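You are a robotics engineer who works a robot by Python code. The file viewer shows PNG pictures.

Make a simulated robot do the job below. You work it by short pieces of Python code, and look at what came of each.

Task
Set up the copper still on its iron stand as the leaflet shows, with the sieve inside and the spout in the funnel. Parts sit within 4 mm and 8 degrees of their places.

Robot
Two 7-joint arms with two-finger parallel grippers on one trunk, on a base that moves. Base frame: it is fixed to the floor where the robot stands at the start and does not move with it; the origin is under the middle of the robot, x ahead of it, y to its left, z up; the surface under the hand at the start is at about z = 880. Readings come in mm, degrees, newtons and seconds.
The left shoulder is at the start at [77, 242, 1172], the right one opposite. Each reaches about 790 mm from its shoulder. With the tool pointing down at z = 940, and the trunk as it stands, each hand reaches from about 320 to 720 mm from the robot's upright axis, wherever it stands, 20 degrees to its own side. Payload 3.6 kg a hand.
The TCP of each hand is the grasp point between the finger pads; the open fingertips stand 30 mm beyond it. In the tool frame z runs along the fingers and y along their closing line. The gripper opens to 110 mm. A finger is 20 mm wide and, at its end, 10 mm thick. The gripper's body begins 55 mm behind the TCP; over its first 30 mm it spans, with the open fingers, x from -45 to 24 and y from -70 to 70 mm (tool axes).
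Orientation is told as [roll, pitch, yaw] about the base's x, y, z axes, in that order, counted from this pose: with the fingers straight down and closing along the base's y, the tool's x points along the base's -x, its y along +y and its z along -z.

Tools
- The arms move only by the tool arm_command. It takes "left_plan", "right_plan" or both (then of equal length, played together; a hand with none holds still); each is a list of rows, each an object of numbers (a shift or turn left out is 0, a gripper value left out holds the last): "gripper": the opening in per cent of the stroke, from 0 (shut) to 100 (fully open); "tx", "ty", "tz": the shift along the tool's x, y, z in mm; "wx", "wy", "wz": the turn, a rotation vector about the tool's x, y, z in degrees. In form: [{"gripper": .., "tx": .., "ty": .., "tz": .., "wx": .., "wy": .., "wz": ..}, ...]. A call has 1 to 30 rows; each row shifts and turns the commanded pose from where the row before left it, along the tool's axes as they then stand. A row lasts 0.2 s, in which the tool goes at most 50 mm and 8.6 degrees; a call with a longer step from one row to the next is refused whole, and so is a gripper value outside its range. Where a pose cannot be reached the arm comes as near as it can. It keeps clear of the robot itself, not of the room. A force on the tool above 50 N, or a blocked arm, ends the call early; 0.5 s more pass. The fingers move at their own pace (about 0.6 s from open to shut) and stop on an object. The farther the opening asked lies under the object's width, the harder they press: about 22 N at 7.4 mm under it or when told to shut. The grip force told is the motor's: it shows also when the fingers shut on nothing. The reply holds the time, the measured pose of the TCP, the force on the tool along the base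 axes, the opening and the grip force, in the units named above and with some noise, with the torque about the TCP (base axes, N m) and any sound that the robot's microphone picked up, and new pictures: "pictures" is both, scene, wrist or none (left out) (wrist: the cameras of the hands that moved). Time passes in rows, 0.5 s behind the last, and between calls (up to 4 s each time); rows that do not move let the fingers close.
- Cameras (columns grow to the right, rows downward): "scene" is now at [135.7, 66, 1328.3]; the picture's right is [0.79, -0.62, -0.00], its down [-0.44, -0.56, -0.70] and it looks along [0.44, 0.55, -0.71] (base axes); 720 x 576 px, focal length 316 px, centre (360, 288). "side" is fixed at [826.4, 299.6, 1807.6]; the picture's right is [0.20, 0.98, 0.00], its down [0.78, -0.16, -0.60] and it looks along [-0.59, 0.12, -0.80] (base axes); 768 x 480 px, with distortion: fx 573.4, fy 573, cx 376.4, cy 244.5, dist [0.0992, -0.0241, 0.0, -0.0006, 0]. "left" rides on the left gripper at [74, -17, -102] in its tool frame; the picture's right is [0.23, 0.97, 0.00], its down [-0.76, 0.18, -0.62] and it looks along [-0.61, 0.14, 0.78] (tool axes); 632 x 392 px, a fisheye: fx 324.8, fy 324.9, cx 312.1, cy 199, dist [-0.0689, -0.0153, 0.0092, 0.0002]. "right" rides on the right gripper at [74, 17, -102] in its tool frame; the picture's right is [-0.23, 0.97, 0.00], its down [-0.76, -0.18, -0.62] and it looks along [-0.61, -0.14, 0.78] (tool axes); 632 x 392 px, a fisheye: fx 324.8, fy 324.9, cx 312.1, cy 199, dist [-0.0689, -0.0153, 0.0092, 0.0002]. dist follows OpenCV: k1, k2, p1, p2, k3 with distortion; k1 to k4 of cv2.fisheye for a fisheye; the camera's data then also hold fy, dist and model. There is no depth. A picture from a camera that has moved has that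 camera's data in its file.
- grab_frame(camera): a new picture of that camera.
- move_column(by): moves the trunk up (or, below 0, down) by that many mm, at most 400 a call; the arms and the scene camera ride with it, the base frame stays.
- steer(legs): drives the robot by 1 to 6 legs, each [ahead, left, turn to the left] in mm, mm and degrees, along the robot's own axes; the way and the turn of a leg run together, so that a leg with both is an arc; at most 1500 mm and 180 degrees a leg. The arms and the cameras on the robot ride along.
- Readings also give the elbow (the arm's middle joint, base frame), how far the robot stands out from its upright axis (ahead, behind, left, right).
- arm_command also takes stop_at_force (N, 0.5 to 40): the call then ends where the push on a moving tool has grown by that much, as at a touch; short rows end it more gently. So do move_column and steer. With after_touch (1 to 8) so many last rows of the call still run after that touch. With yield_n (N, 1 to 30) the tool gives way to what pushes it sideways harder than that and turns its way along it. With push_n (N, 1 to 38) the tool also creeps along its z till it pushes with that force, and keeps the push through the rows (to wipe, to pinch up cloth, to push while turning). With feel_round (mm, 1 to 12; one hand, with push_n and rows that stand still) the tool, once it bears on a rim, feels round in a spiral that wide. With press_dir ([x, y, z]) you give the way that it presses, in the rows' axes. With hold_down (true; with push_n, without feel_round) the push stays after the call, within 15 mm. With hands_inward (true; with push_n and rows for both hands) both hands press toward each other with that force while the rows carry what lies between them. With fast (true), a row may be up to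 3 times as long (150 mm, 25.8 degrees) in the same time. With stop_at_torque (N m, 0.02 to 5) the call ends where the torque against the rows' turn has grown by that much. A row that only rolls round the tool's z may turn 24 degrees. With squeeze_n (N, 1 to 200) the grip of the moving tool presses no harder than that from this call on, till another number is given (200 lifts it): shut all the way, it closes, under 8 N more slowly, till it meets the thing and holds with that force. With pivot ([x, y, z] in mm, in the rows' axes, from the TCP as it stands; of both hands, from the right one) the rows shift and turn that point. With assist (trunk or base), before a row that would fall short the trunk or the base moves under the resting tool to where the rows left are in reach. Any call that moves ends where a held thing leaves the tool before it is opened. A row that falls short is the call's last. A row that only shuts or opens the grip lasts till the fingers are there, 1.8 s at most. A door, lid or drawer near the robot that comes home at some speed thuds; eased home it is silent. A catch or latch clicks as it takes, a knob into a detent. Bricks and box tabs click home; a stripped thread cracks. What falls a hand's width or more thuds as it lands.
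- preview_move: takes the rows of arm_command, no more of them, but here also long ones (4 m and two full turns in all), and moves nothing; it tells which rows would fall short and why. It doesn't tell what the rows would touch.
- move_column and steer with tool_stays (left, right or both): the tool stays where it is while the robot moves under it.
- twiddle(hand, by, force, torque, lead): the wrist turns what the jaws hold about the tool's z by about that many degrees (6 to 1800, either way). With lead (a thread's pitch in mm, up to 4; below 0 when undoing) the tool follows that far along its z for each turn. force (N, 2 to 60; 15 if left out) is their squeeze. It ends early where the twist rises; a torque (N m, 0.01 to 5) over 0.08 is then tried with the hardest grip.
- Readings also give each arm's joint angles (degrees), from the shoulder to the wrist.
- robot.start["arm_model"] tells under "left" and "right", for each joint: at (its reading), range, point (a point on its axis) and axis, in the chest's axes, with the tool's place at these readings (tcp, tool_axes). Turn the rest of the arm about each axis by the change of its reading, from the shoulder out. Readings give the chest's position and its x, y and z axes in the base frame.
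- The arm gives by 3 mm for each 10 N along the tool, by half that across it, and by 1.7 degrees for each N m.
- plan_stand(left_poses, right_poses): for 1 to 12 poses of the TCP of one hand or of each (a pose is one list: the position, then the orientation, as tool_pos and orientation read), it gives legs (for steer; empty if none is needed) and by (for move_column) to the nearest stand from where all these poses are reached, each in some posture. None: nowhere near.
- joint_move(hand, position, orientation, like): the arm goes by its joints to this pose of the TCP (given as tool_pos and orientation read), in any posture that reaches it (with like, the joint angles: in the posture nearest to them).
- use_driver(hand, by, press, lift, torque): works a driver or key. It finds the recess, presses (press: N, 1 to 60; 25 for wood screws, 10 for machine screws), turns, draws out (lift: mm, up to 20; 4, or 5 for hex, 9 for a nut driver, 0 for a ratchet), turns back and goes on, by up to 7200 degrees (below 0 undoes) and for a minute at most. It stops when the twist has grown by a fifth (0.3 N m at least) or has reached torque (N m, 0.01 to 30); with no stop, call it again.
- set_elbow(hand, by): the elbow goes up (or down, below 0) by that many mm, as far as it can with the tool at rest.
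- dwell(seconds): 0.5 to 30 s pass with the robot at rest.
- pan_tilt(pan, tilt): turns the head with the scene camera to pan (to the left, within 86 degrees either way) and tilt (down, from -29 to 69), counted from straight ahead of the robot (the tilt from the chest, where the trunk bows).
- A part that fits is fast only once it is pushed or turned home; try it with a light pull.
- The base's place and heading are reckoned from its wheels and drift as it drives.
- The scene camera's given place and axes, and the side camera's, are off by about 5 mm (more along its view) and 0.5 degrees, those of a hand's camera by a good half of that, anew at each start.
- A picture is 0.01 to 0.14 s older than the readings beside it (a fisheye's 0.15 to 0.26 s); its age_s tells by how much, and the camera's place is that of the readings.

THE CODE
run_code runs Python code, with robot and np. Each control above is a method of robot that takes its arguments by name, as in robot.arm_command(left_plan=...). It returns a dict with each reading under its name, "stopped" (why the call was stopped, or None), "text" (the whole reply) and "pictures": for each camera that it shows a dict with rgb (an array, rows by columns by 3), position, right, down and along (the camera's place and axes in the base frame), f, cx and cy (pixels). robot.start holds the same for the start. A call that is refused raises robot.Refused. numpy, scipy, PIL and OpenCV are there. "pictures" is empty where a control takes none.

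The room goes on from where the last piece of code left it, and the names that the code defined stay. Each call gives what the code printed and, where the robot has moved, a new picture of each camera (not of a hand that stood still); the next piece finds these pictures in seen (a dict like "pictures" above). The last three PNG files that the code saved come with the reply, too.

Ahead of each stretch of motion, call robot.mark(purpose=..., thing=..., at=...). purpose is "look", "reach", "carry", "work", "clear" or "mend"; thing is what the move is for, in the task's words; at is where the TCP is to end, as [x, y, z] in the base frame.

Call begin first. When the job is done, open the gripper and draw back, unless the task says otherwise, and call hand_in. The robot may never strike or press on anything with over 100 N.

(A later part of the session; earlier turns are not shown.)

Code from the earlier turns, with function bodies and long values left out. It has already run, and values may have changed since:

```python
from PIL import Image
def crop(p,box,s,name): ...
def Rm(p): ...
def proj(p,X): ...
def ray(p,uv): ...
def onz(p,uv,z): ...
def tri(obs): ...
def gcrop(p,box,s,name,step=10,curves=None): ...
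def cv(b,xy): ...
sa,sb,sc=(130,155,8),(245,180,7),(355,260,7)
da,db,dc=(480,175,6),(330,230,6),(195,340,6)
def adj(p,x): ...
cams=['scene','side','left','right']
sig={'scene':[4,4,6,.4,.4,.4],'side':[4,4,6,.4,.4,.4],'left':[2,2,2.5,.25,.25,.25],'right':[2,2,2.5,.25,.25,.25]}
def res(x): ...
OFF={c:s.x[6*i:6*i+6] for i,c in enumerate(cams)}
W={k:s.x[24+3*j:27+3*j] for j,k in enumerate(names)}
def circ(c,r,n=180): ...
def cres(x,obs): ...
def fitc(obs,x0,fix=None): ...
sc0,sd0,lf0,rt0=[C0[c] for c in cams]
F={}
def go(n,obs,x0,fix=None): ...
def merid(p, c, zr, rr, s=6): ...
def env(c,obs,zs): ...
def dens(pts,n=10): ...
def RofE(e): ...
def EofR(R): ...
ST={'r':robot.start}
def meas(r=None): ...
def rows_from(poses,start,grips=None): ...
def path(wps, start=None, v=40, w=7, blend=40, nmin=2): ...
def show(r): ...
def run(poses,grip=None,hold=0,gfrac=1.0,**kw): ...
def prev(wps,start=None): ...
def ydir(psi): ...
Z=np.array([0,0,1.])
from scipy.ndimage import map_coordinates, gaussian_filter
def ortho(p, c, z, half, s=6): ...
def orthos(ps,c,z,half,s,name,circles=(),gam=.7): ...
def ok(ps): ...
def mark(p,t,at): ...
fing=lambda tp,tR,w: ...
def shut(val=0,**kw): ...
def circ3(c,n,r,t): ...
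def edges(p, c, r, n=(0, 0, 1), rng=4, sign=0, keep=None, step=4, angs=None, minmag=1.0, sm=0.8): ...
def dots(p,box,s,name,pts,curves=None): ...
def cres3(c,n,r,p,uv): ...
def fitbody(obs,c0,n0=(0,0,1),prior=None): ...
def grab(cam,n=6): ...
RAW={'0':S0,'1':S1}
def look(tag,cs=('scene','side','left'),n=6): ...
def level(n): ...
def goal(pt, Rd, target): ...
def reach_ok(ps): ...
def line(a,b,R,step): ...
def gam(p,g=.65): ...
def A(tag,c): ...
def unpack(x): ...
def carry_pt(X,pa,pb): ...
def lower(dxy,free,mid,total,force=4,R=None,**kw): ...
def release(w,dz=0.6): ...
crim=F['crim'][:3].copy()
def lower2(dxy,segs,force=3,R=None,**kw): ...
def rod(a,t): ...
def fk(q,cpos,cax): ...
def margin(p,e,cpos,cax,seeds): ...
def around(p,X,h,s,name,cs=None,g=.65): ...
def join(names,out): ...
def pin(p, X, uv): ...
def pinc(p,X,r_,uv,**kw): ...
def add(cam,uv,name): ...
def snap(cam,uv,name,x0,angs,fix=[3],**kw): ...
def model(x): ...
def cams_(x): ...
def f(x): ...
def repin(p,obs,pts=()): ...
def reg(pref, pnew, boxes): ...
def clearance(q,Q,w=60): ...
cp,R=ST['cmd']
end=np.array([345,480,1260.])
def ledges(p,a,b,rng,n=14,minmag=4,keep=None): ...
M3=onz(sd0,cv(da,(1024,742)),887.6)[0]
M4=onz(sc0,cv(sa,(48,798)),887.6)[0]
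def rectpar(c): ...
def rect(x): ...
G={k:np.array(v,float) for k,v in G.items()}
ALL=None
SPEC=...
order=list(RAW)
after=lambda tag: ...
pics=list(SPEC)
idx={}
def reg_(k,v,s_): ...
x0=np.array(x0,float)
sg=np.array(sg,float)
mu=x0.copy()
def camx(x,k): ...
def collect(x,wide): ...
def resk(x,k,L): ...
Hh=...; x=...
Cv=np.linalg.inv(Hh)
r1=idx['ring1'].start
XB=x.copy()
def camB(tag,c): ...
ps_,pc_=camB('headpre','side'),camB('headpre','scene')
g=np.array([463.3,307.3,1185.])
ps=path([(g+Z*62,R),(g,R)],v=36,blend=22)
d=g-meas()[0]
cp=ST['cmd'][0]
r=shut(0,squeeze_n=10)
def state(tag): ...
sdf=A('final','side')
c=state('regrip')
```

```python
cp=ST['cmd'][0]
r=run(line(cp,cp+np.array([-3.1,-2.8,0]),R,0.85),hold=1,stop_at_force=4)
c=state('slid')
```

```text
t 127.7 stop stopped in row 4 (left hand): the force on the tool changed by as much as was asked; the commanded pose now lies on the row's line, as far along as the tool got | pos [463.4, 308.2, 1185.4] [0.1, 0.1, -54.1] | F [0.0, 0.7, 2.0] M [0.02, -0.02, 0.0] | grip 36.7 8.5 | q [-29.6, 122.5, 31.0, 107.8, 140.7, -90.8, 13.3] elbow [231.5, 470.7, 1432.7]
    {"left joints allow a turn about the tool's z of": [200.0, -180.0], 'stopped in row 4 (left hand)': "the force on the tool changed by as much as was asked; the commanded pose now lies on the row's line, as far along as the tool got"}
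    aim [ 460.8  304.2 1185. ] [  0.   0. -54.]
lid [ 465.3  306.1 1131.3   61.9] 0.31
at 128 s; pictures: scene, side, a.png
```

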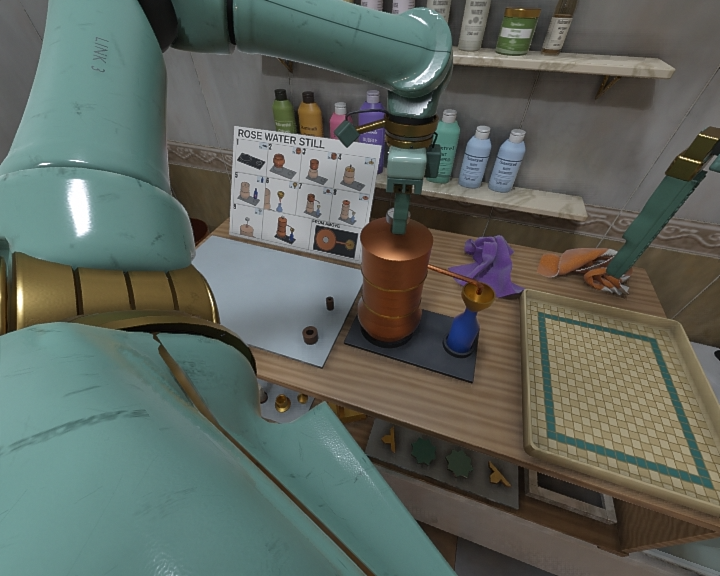

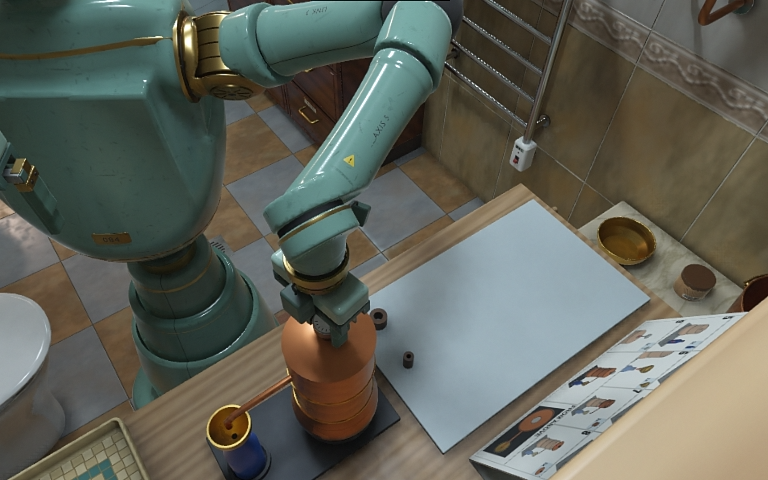

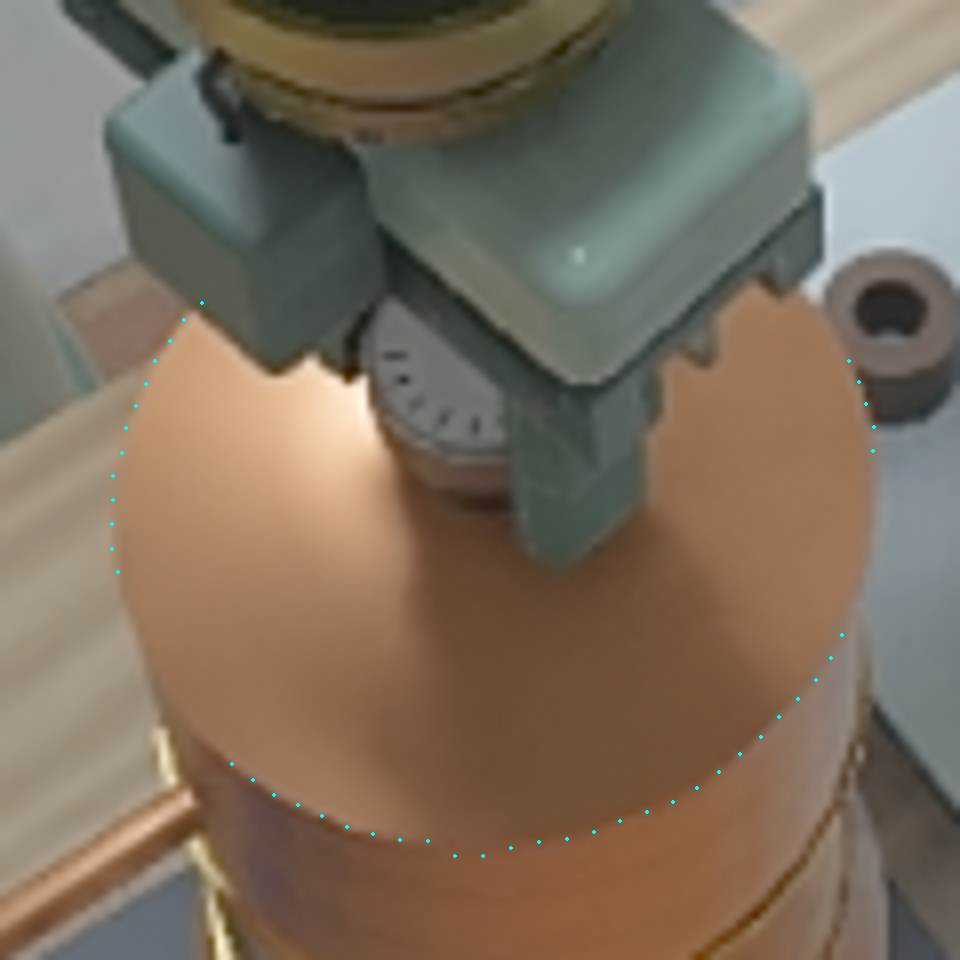

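```python
ST['cmd']=(meas()[0],R); cp=ST['cmd'][0]; d=np.array([-2.1,-2.5,0])
ps=[(cp+Z*1.2,R),(cp+Z*2.2,R)]+line(cp+Z*2.2,cp+Z*2.2+d,R,0.7)
r=run(ps,hold=2,stop_at_force=4.5)
c=state('slid2')
```

```text
t 130.1 stop None | pos [462.4, 306.3, 1186.3] [0.1, 0.1, -54.1] | F [1.2, 1.2, 0.7] M [0.01, -0.02, -0.01] | grip 36.7 8.3 | q [-29.4, 122.7, 31.0, 108.2, 140.8, -90.6, 13.6] elbow [229.1, 469.0, 1435.7]
    {'left_mean force': [-0.31, 0.17, -0.22], 'right_mean force': [-0.19, -0.18, 0.1], "left joints allow a turn about the tool's z of": [200.0, -180.0]}
    aim [ 461.3  305.7 1187.6] [  0.   0. -54.]
lid [ 464.3  304.8 1131.3   61.9] 0.21
at 130 s; pictures: scene, side, a.png
```

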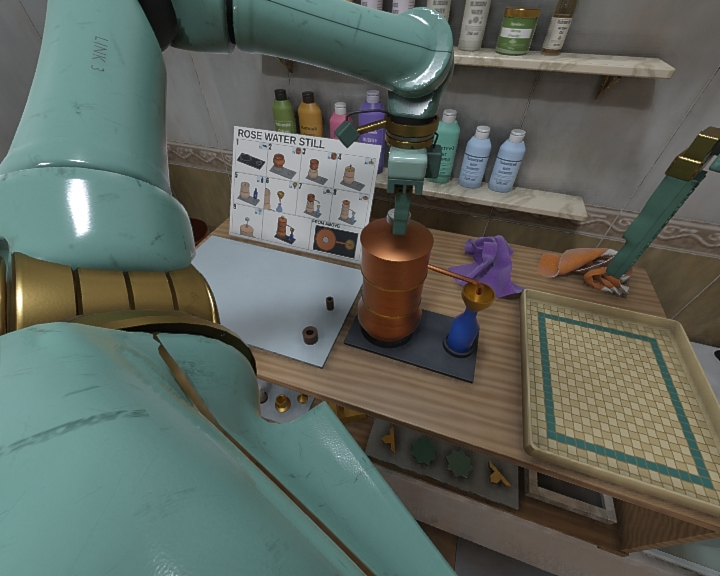

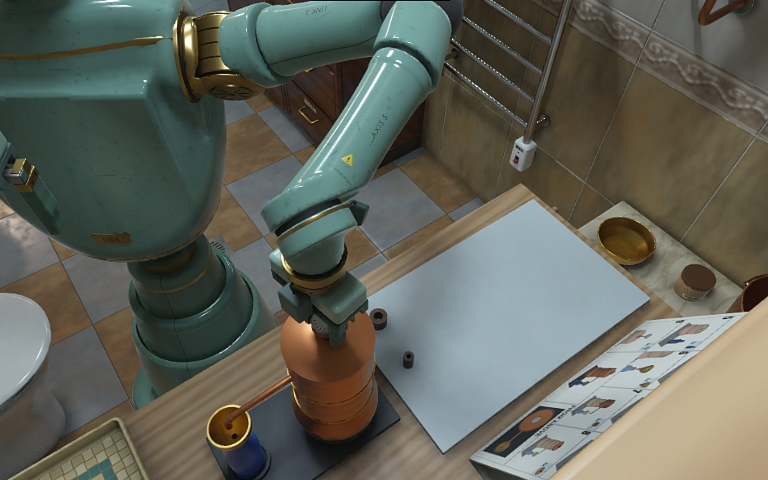

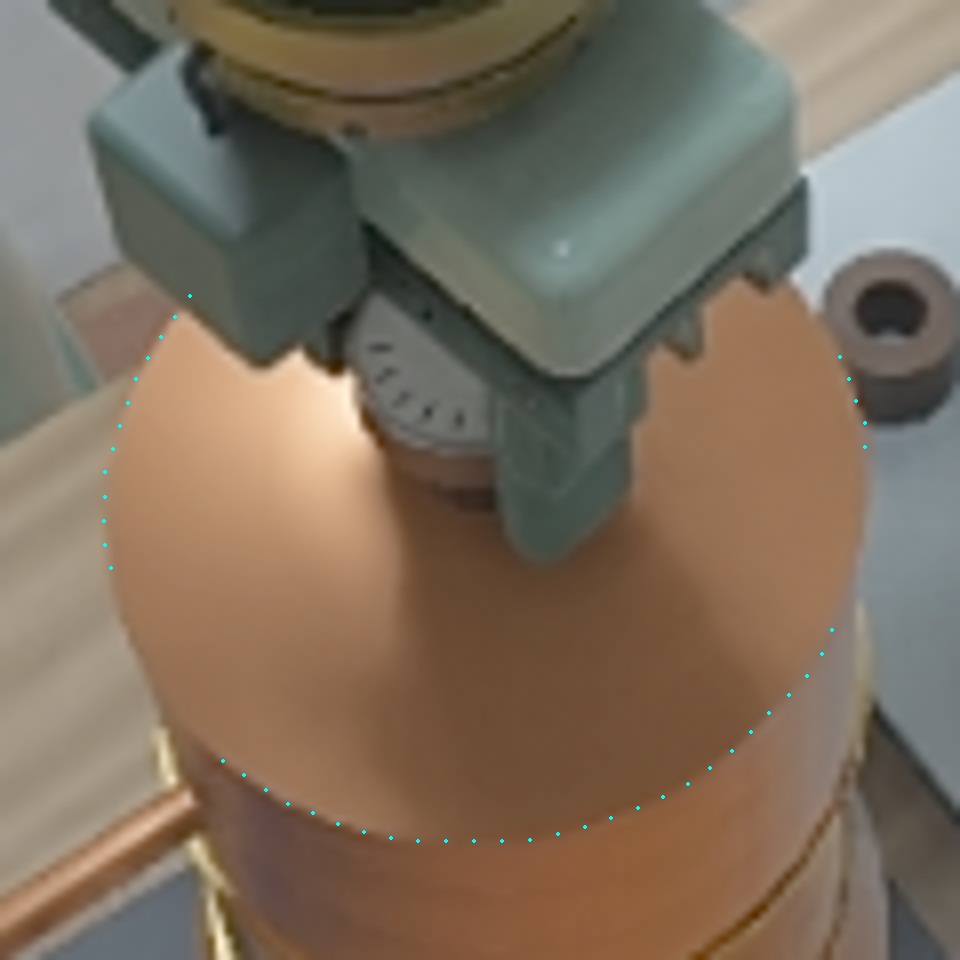

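```python
cp,R=ST['cmd']; mark('clear','lid and thermometer',end)
r=run([(cp-Z*1.0,R),(cp-Z*1.6,R),(cp-Z*1.6,R),(cp-Z*1.6,R),(cp-Z*1.6,R)],grip=[None,None,60,60,60])
ST['cmd']=(meas()[0],R); cp=ST['cmd'][0]
ps=path([(cp+Z*65,R),(end,R)],v=42,blend=30); ok(ps)
if r['left_grip_width']>50:
    r=run(ps,grip=[None]*3+[110],hold=1)
    sc,sd,lf,rt=look('final2',('scene','side','left','right'),8)
    scq=reg(camB('final','scene'),sc,[(450,235,520,360),(455,125,530,190)]); sdq=dict(camB('final','side')); sdq['rgb']=sd['rgb']
    r1c=XB[idx['ring1']][:2]
    c=XB[idx['dial']][:3]+[-2,-2,0]
    for it in range(2): go('dial_g',[(scq,edges(scq,c,18,rng=1.5,step=12,sign=-1)),(sdq,edges(sdq,c,18,rng=1.5,step=12,sign=-1))],[*c,18]); c=F['dial_g'][:3]
    print('dial from axis',(c[:2]-r1c).round(1),'dz',round(c[2]-XB[idx['dial']][2],1))
    c=XB[idx['lid']][:3]+[-1.3,-1.3,0]; go('lid_g',[(scq,edges(scq,c,62,rng=1.5,angs=[(75,135),(-60,0)])),(sdq,edges(sdq,c,62,rng=1.5))],[*c,62]); c=F['lid_g']
    print('lid from axis',(c[:2]-r1c).round(1),'dz',round(c[2]-XB[idx['lid']][2],1))
    dd=np.abs(gaussian_filter(sd['rgb'].astype(float)-A('final','side')['rgb'],(.7,.7,0))).sum(2)
    Image.fromarray(np.clip(dd*4,0,255).astype(np.uint8)[280:480,195:420]).resize((900,800)).save('c.png')
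    around(scq,crim+[20,-45,-10],88,6,'a.png'); around(sdq,crim+[20,-45,0],100,5,'b.png')
```

```text
t 131.4 stop None | pos [461.9, 303.9, 1183.8] [0.1, 0.1, -54.1] | F [-0.3, 0.3, 0.1] M [-0.01, 0.03, 0.0] | grip 59.6 0.1 | q [-29.6, 122.7, 31.0, 108.3, 140.5, -90.3, 13.6] elbow [230.1, 466.4, 1435.3]
    {'left_mean force': [-0.08, -0.22, -0.13], 'right_mean force': [0.57, -0.14, -0.51], "left joints allow a turn about the tool's z of": [200.0, -180.0]}
    aim [ 461.3  305.7 1186. ] [  0.   0. -54.]
t 134.4 stop None | pos [344.0, 480.9, 1261.3] [0.1, 0.0, -54.1] | F [0.6, -0.5, -0.3] M [0.01, 0.0, -0.04] | grip 109.9 0.0 | q [50.0, 109.5, -29.0, 109.1, 155.4, -128.9, 9.3] elbow [69.6, 537.5, 1379.6]
    {"left joints allow a turn about the tool's z of": [200.0, -210.0]}
    aim [ 345.  480. 1260.] [  0.   0. -54.]
reg [ 0.1  -0.04]
dial_g [ 462.9  306.2 1175.8   18.2] 0.34
dial_g [ 462.9  306.2 1175.8   18.2] 0.35
dial from axis [2.2 0.7] dz 0.0
lid_g [ 463.1  306.3 1130.7   61.9] 0.3
lid from axis [2.3 0.9] dz -0.2
a.png (332, 190, 6)
b.png (198, 282, 5)
at 134 s; pictures: scene, left, side, c.png, a.png, b.png
```

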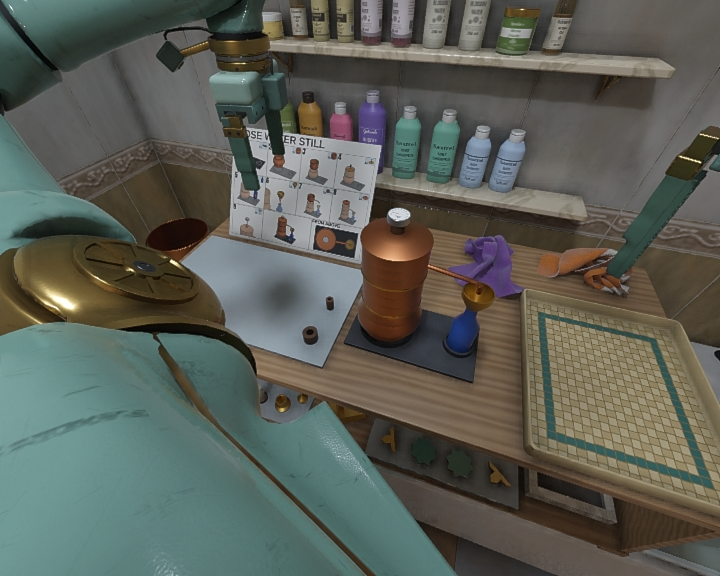

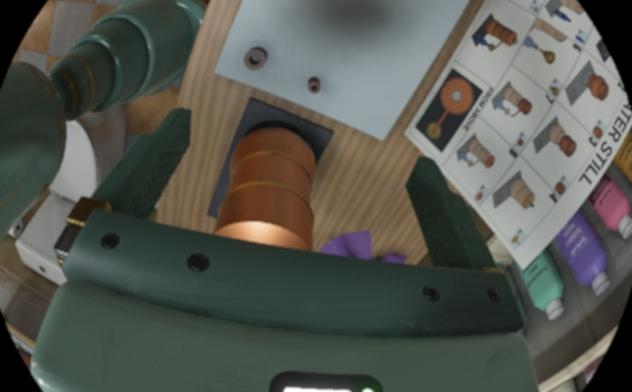

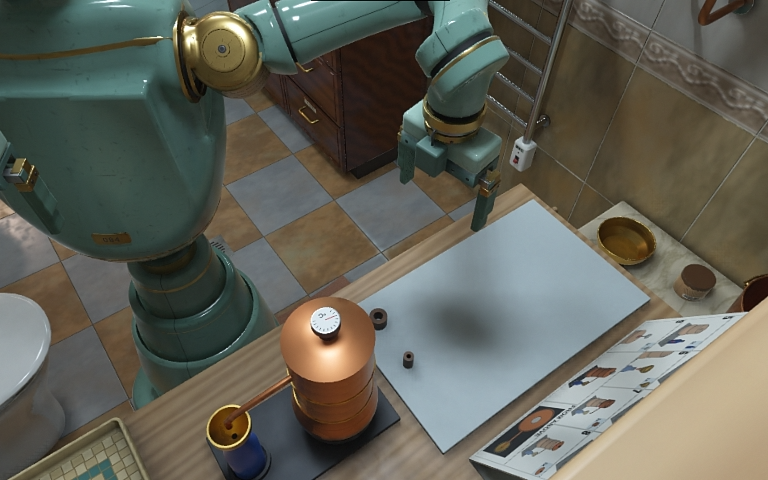

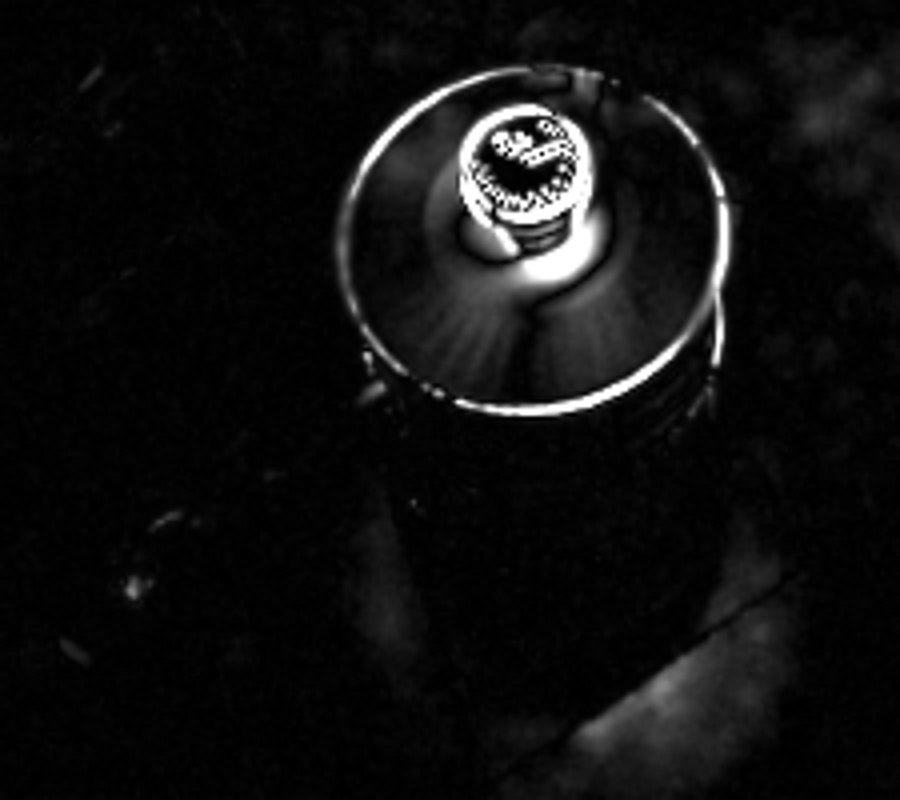

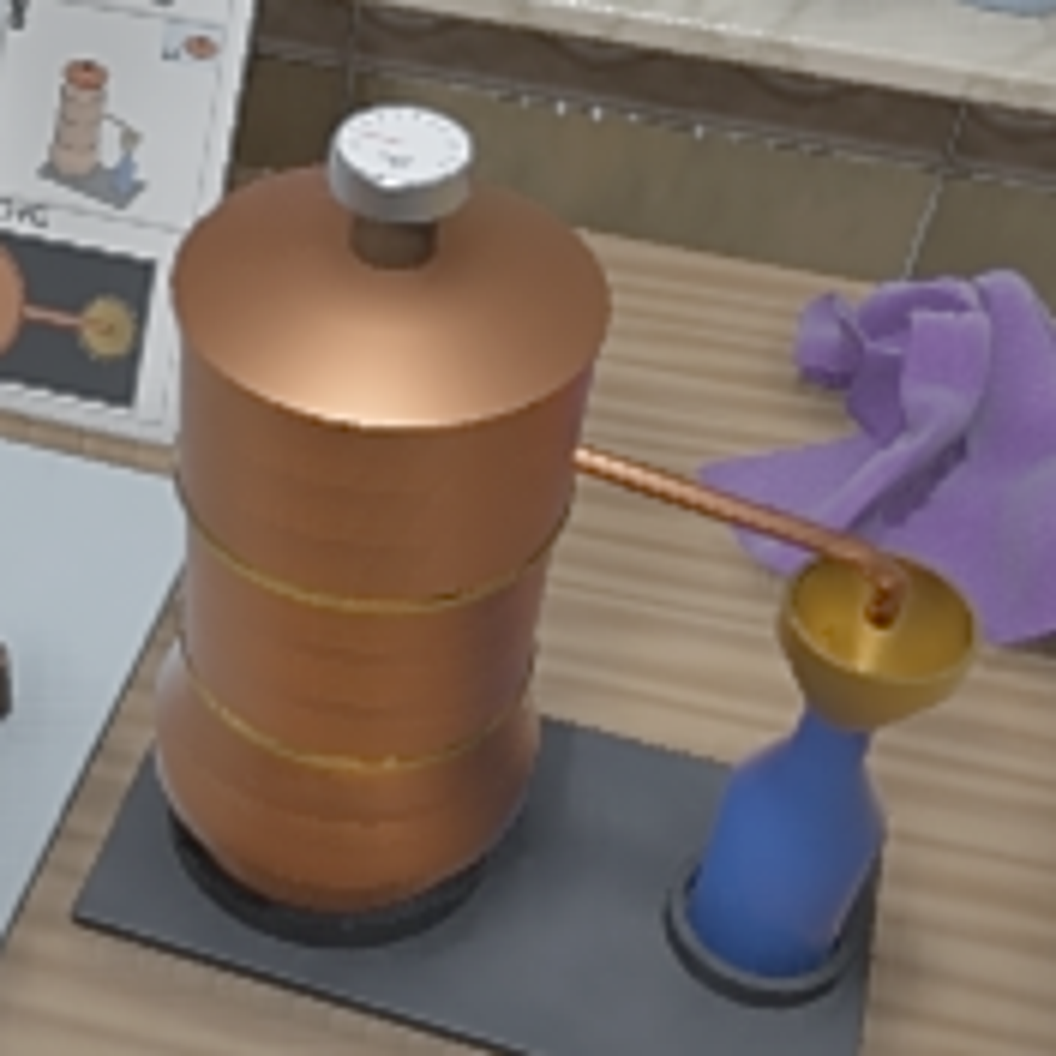

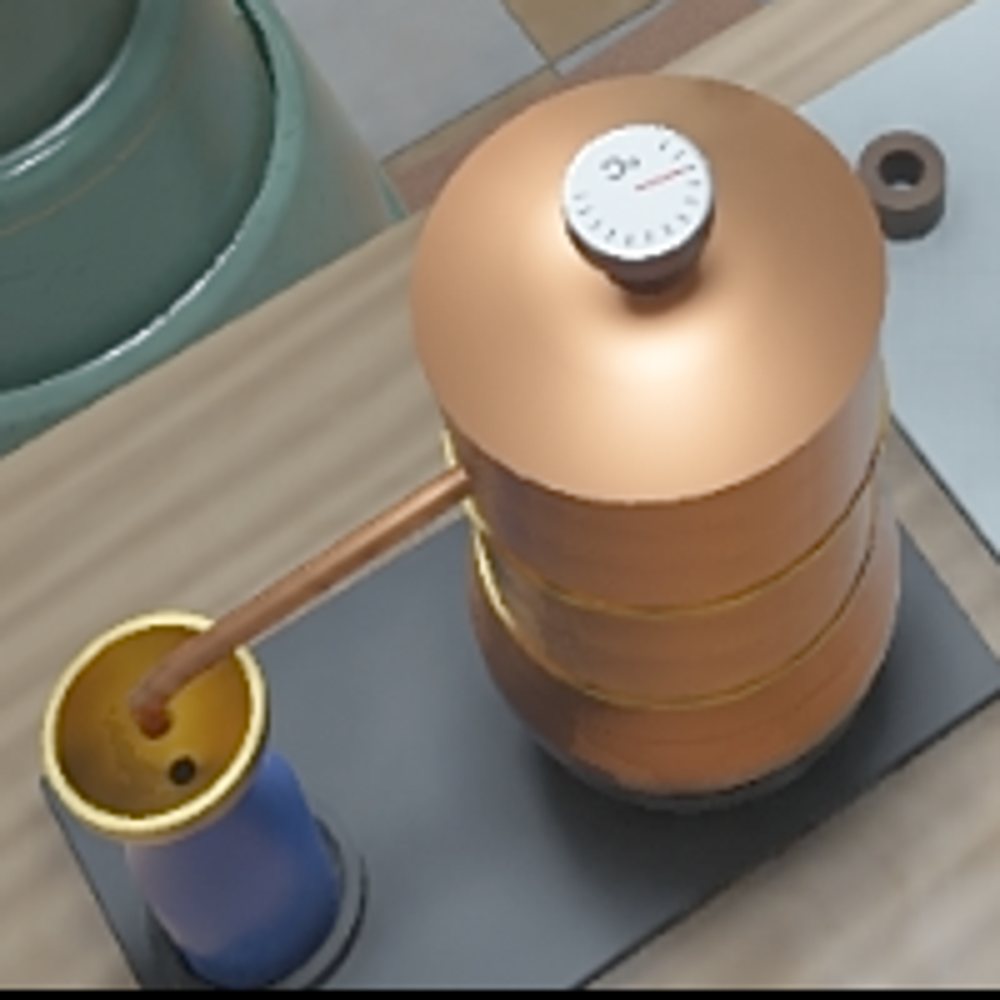

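Request:
hand_in()

```text
Handed in.
```

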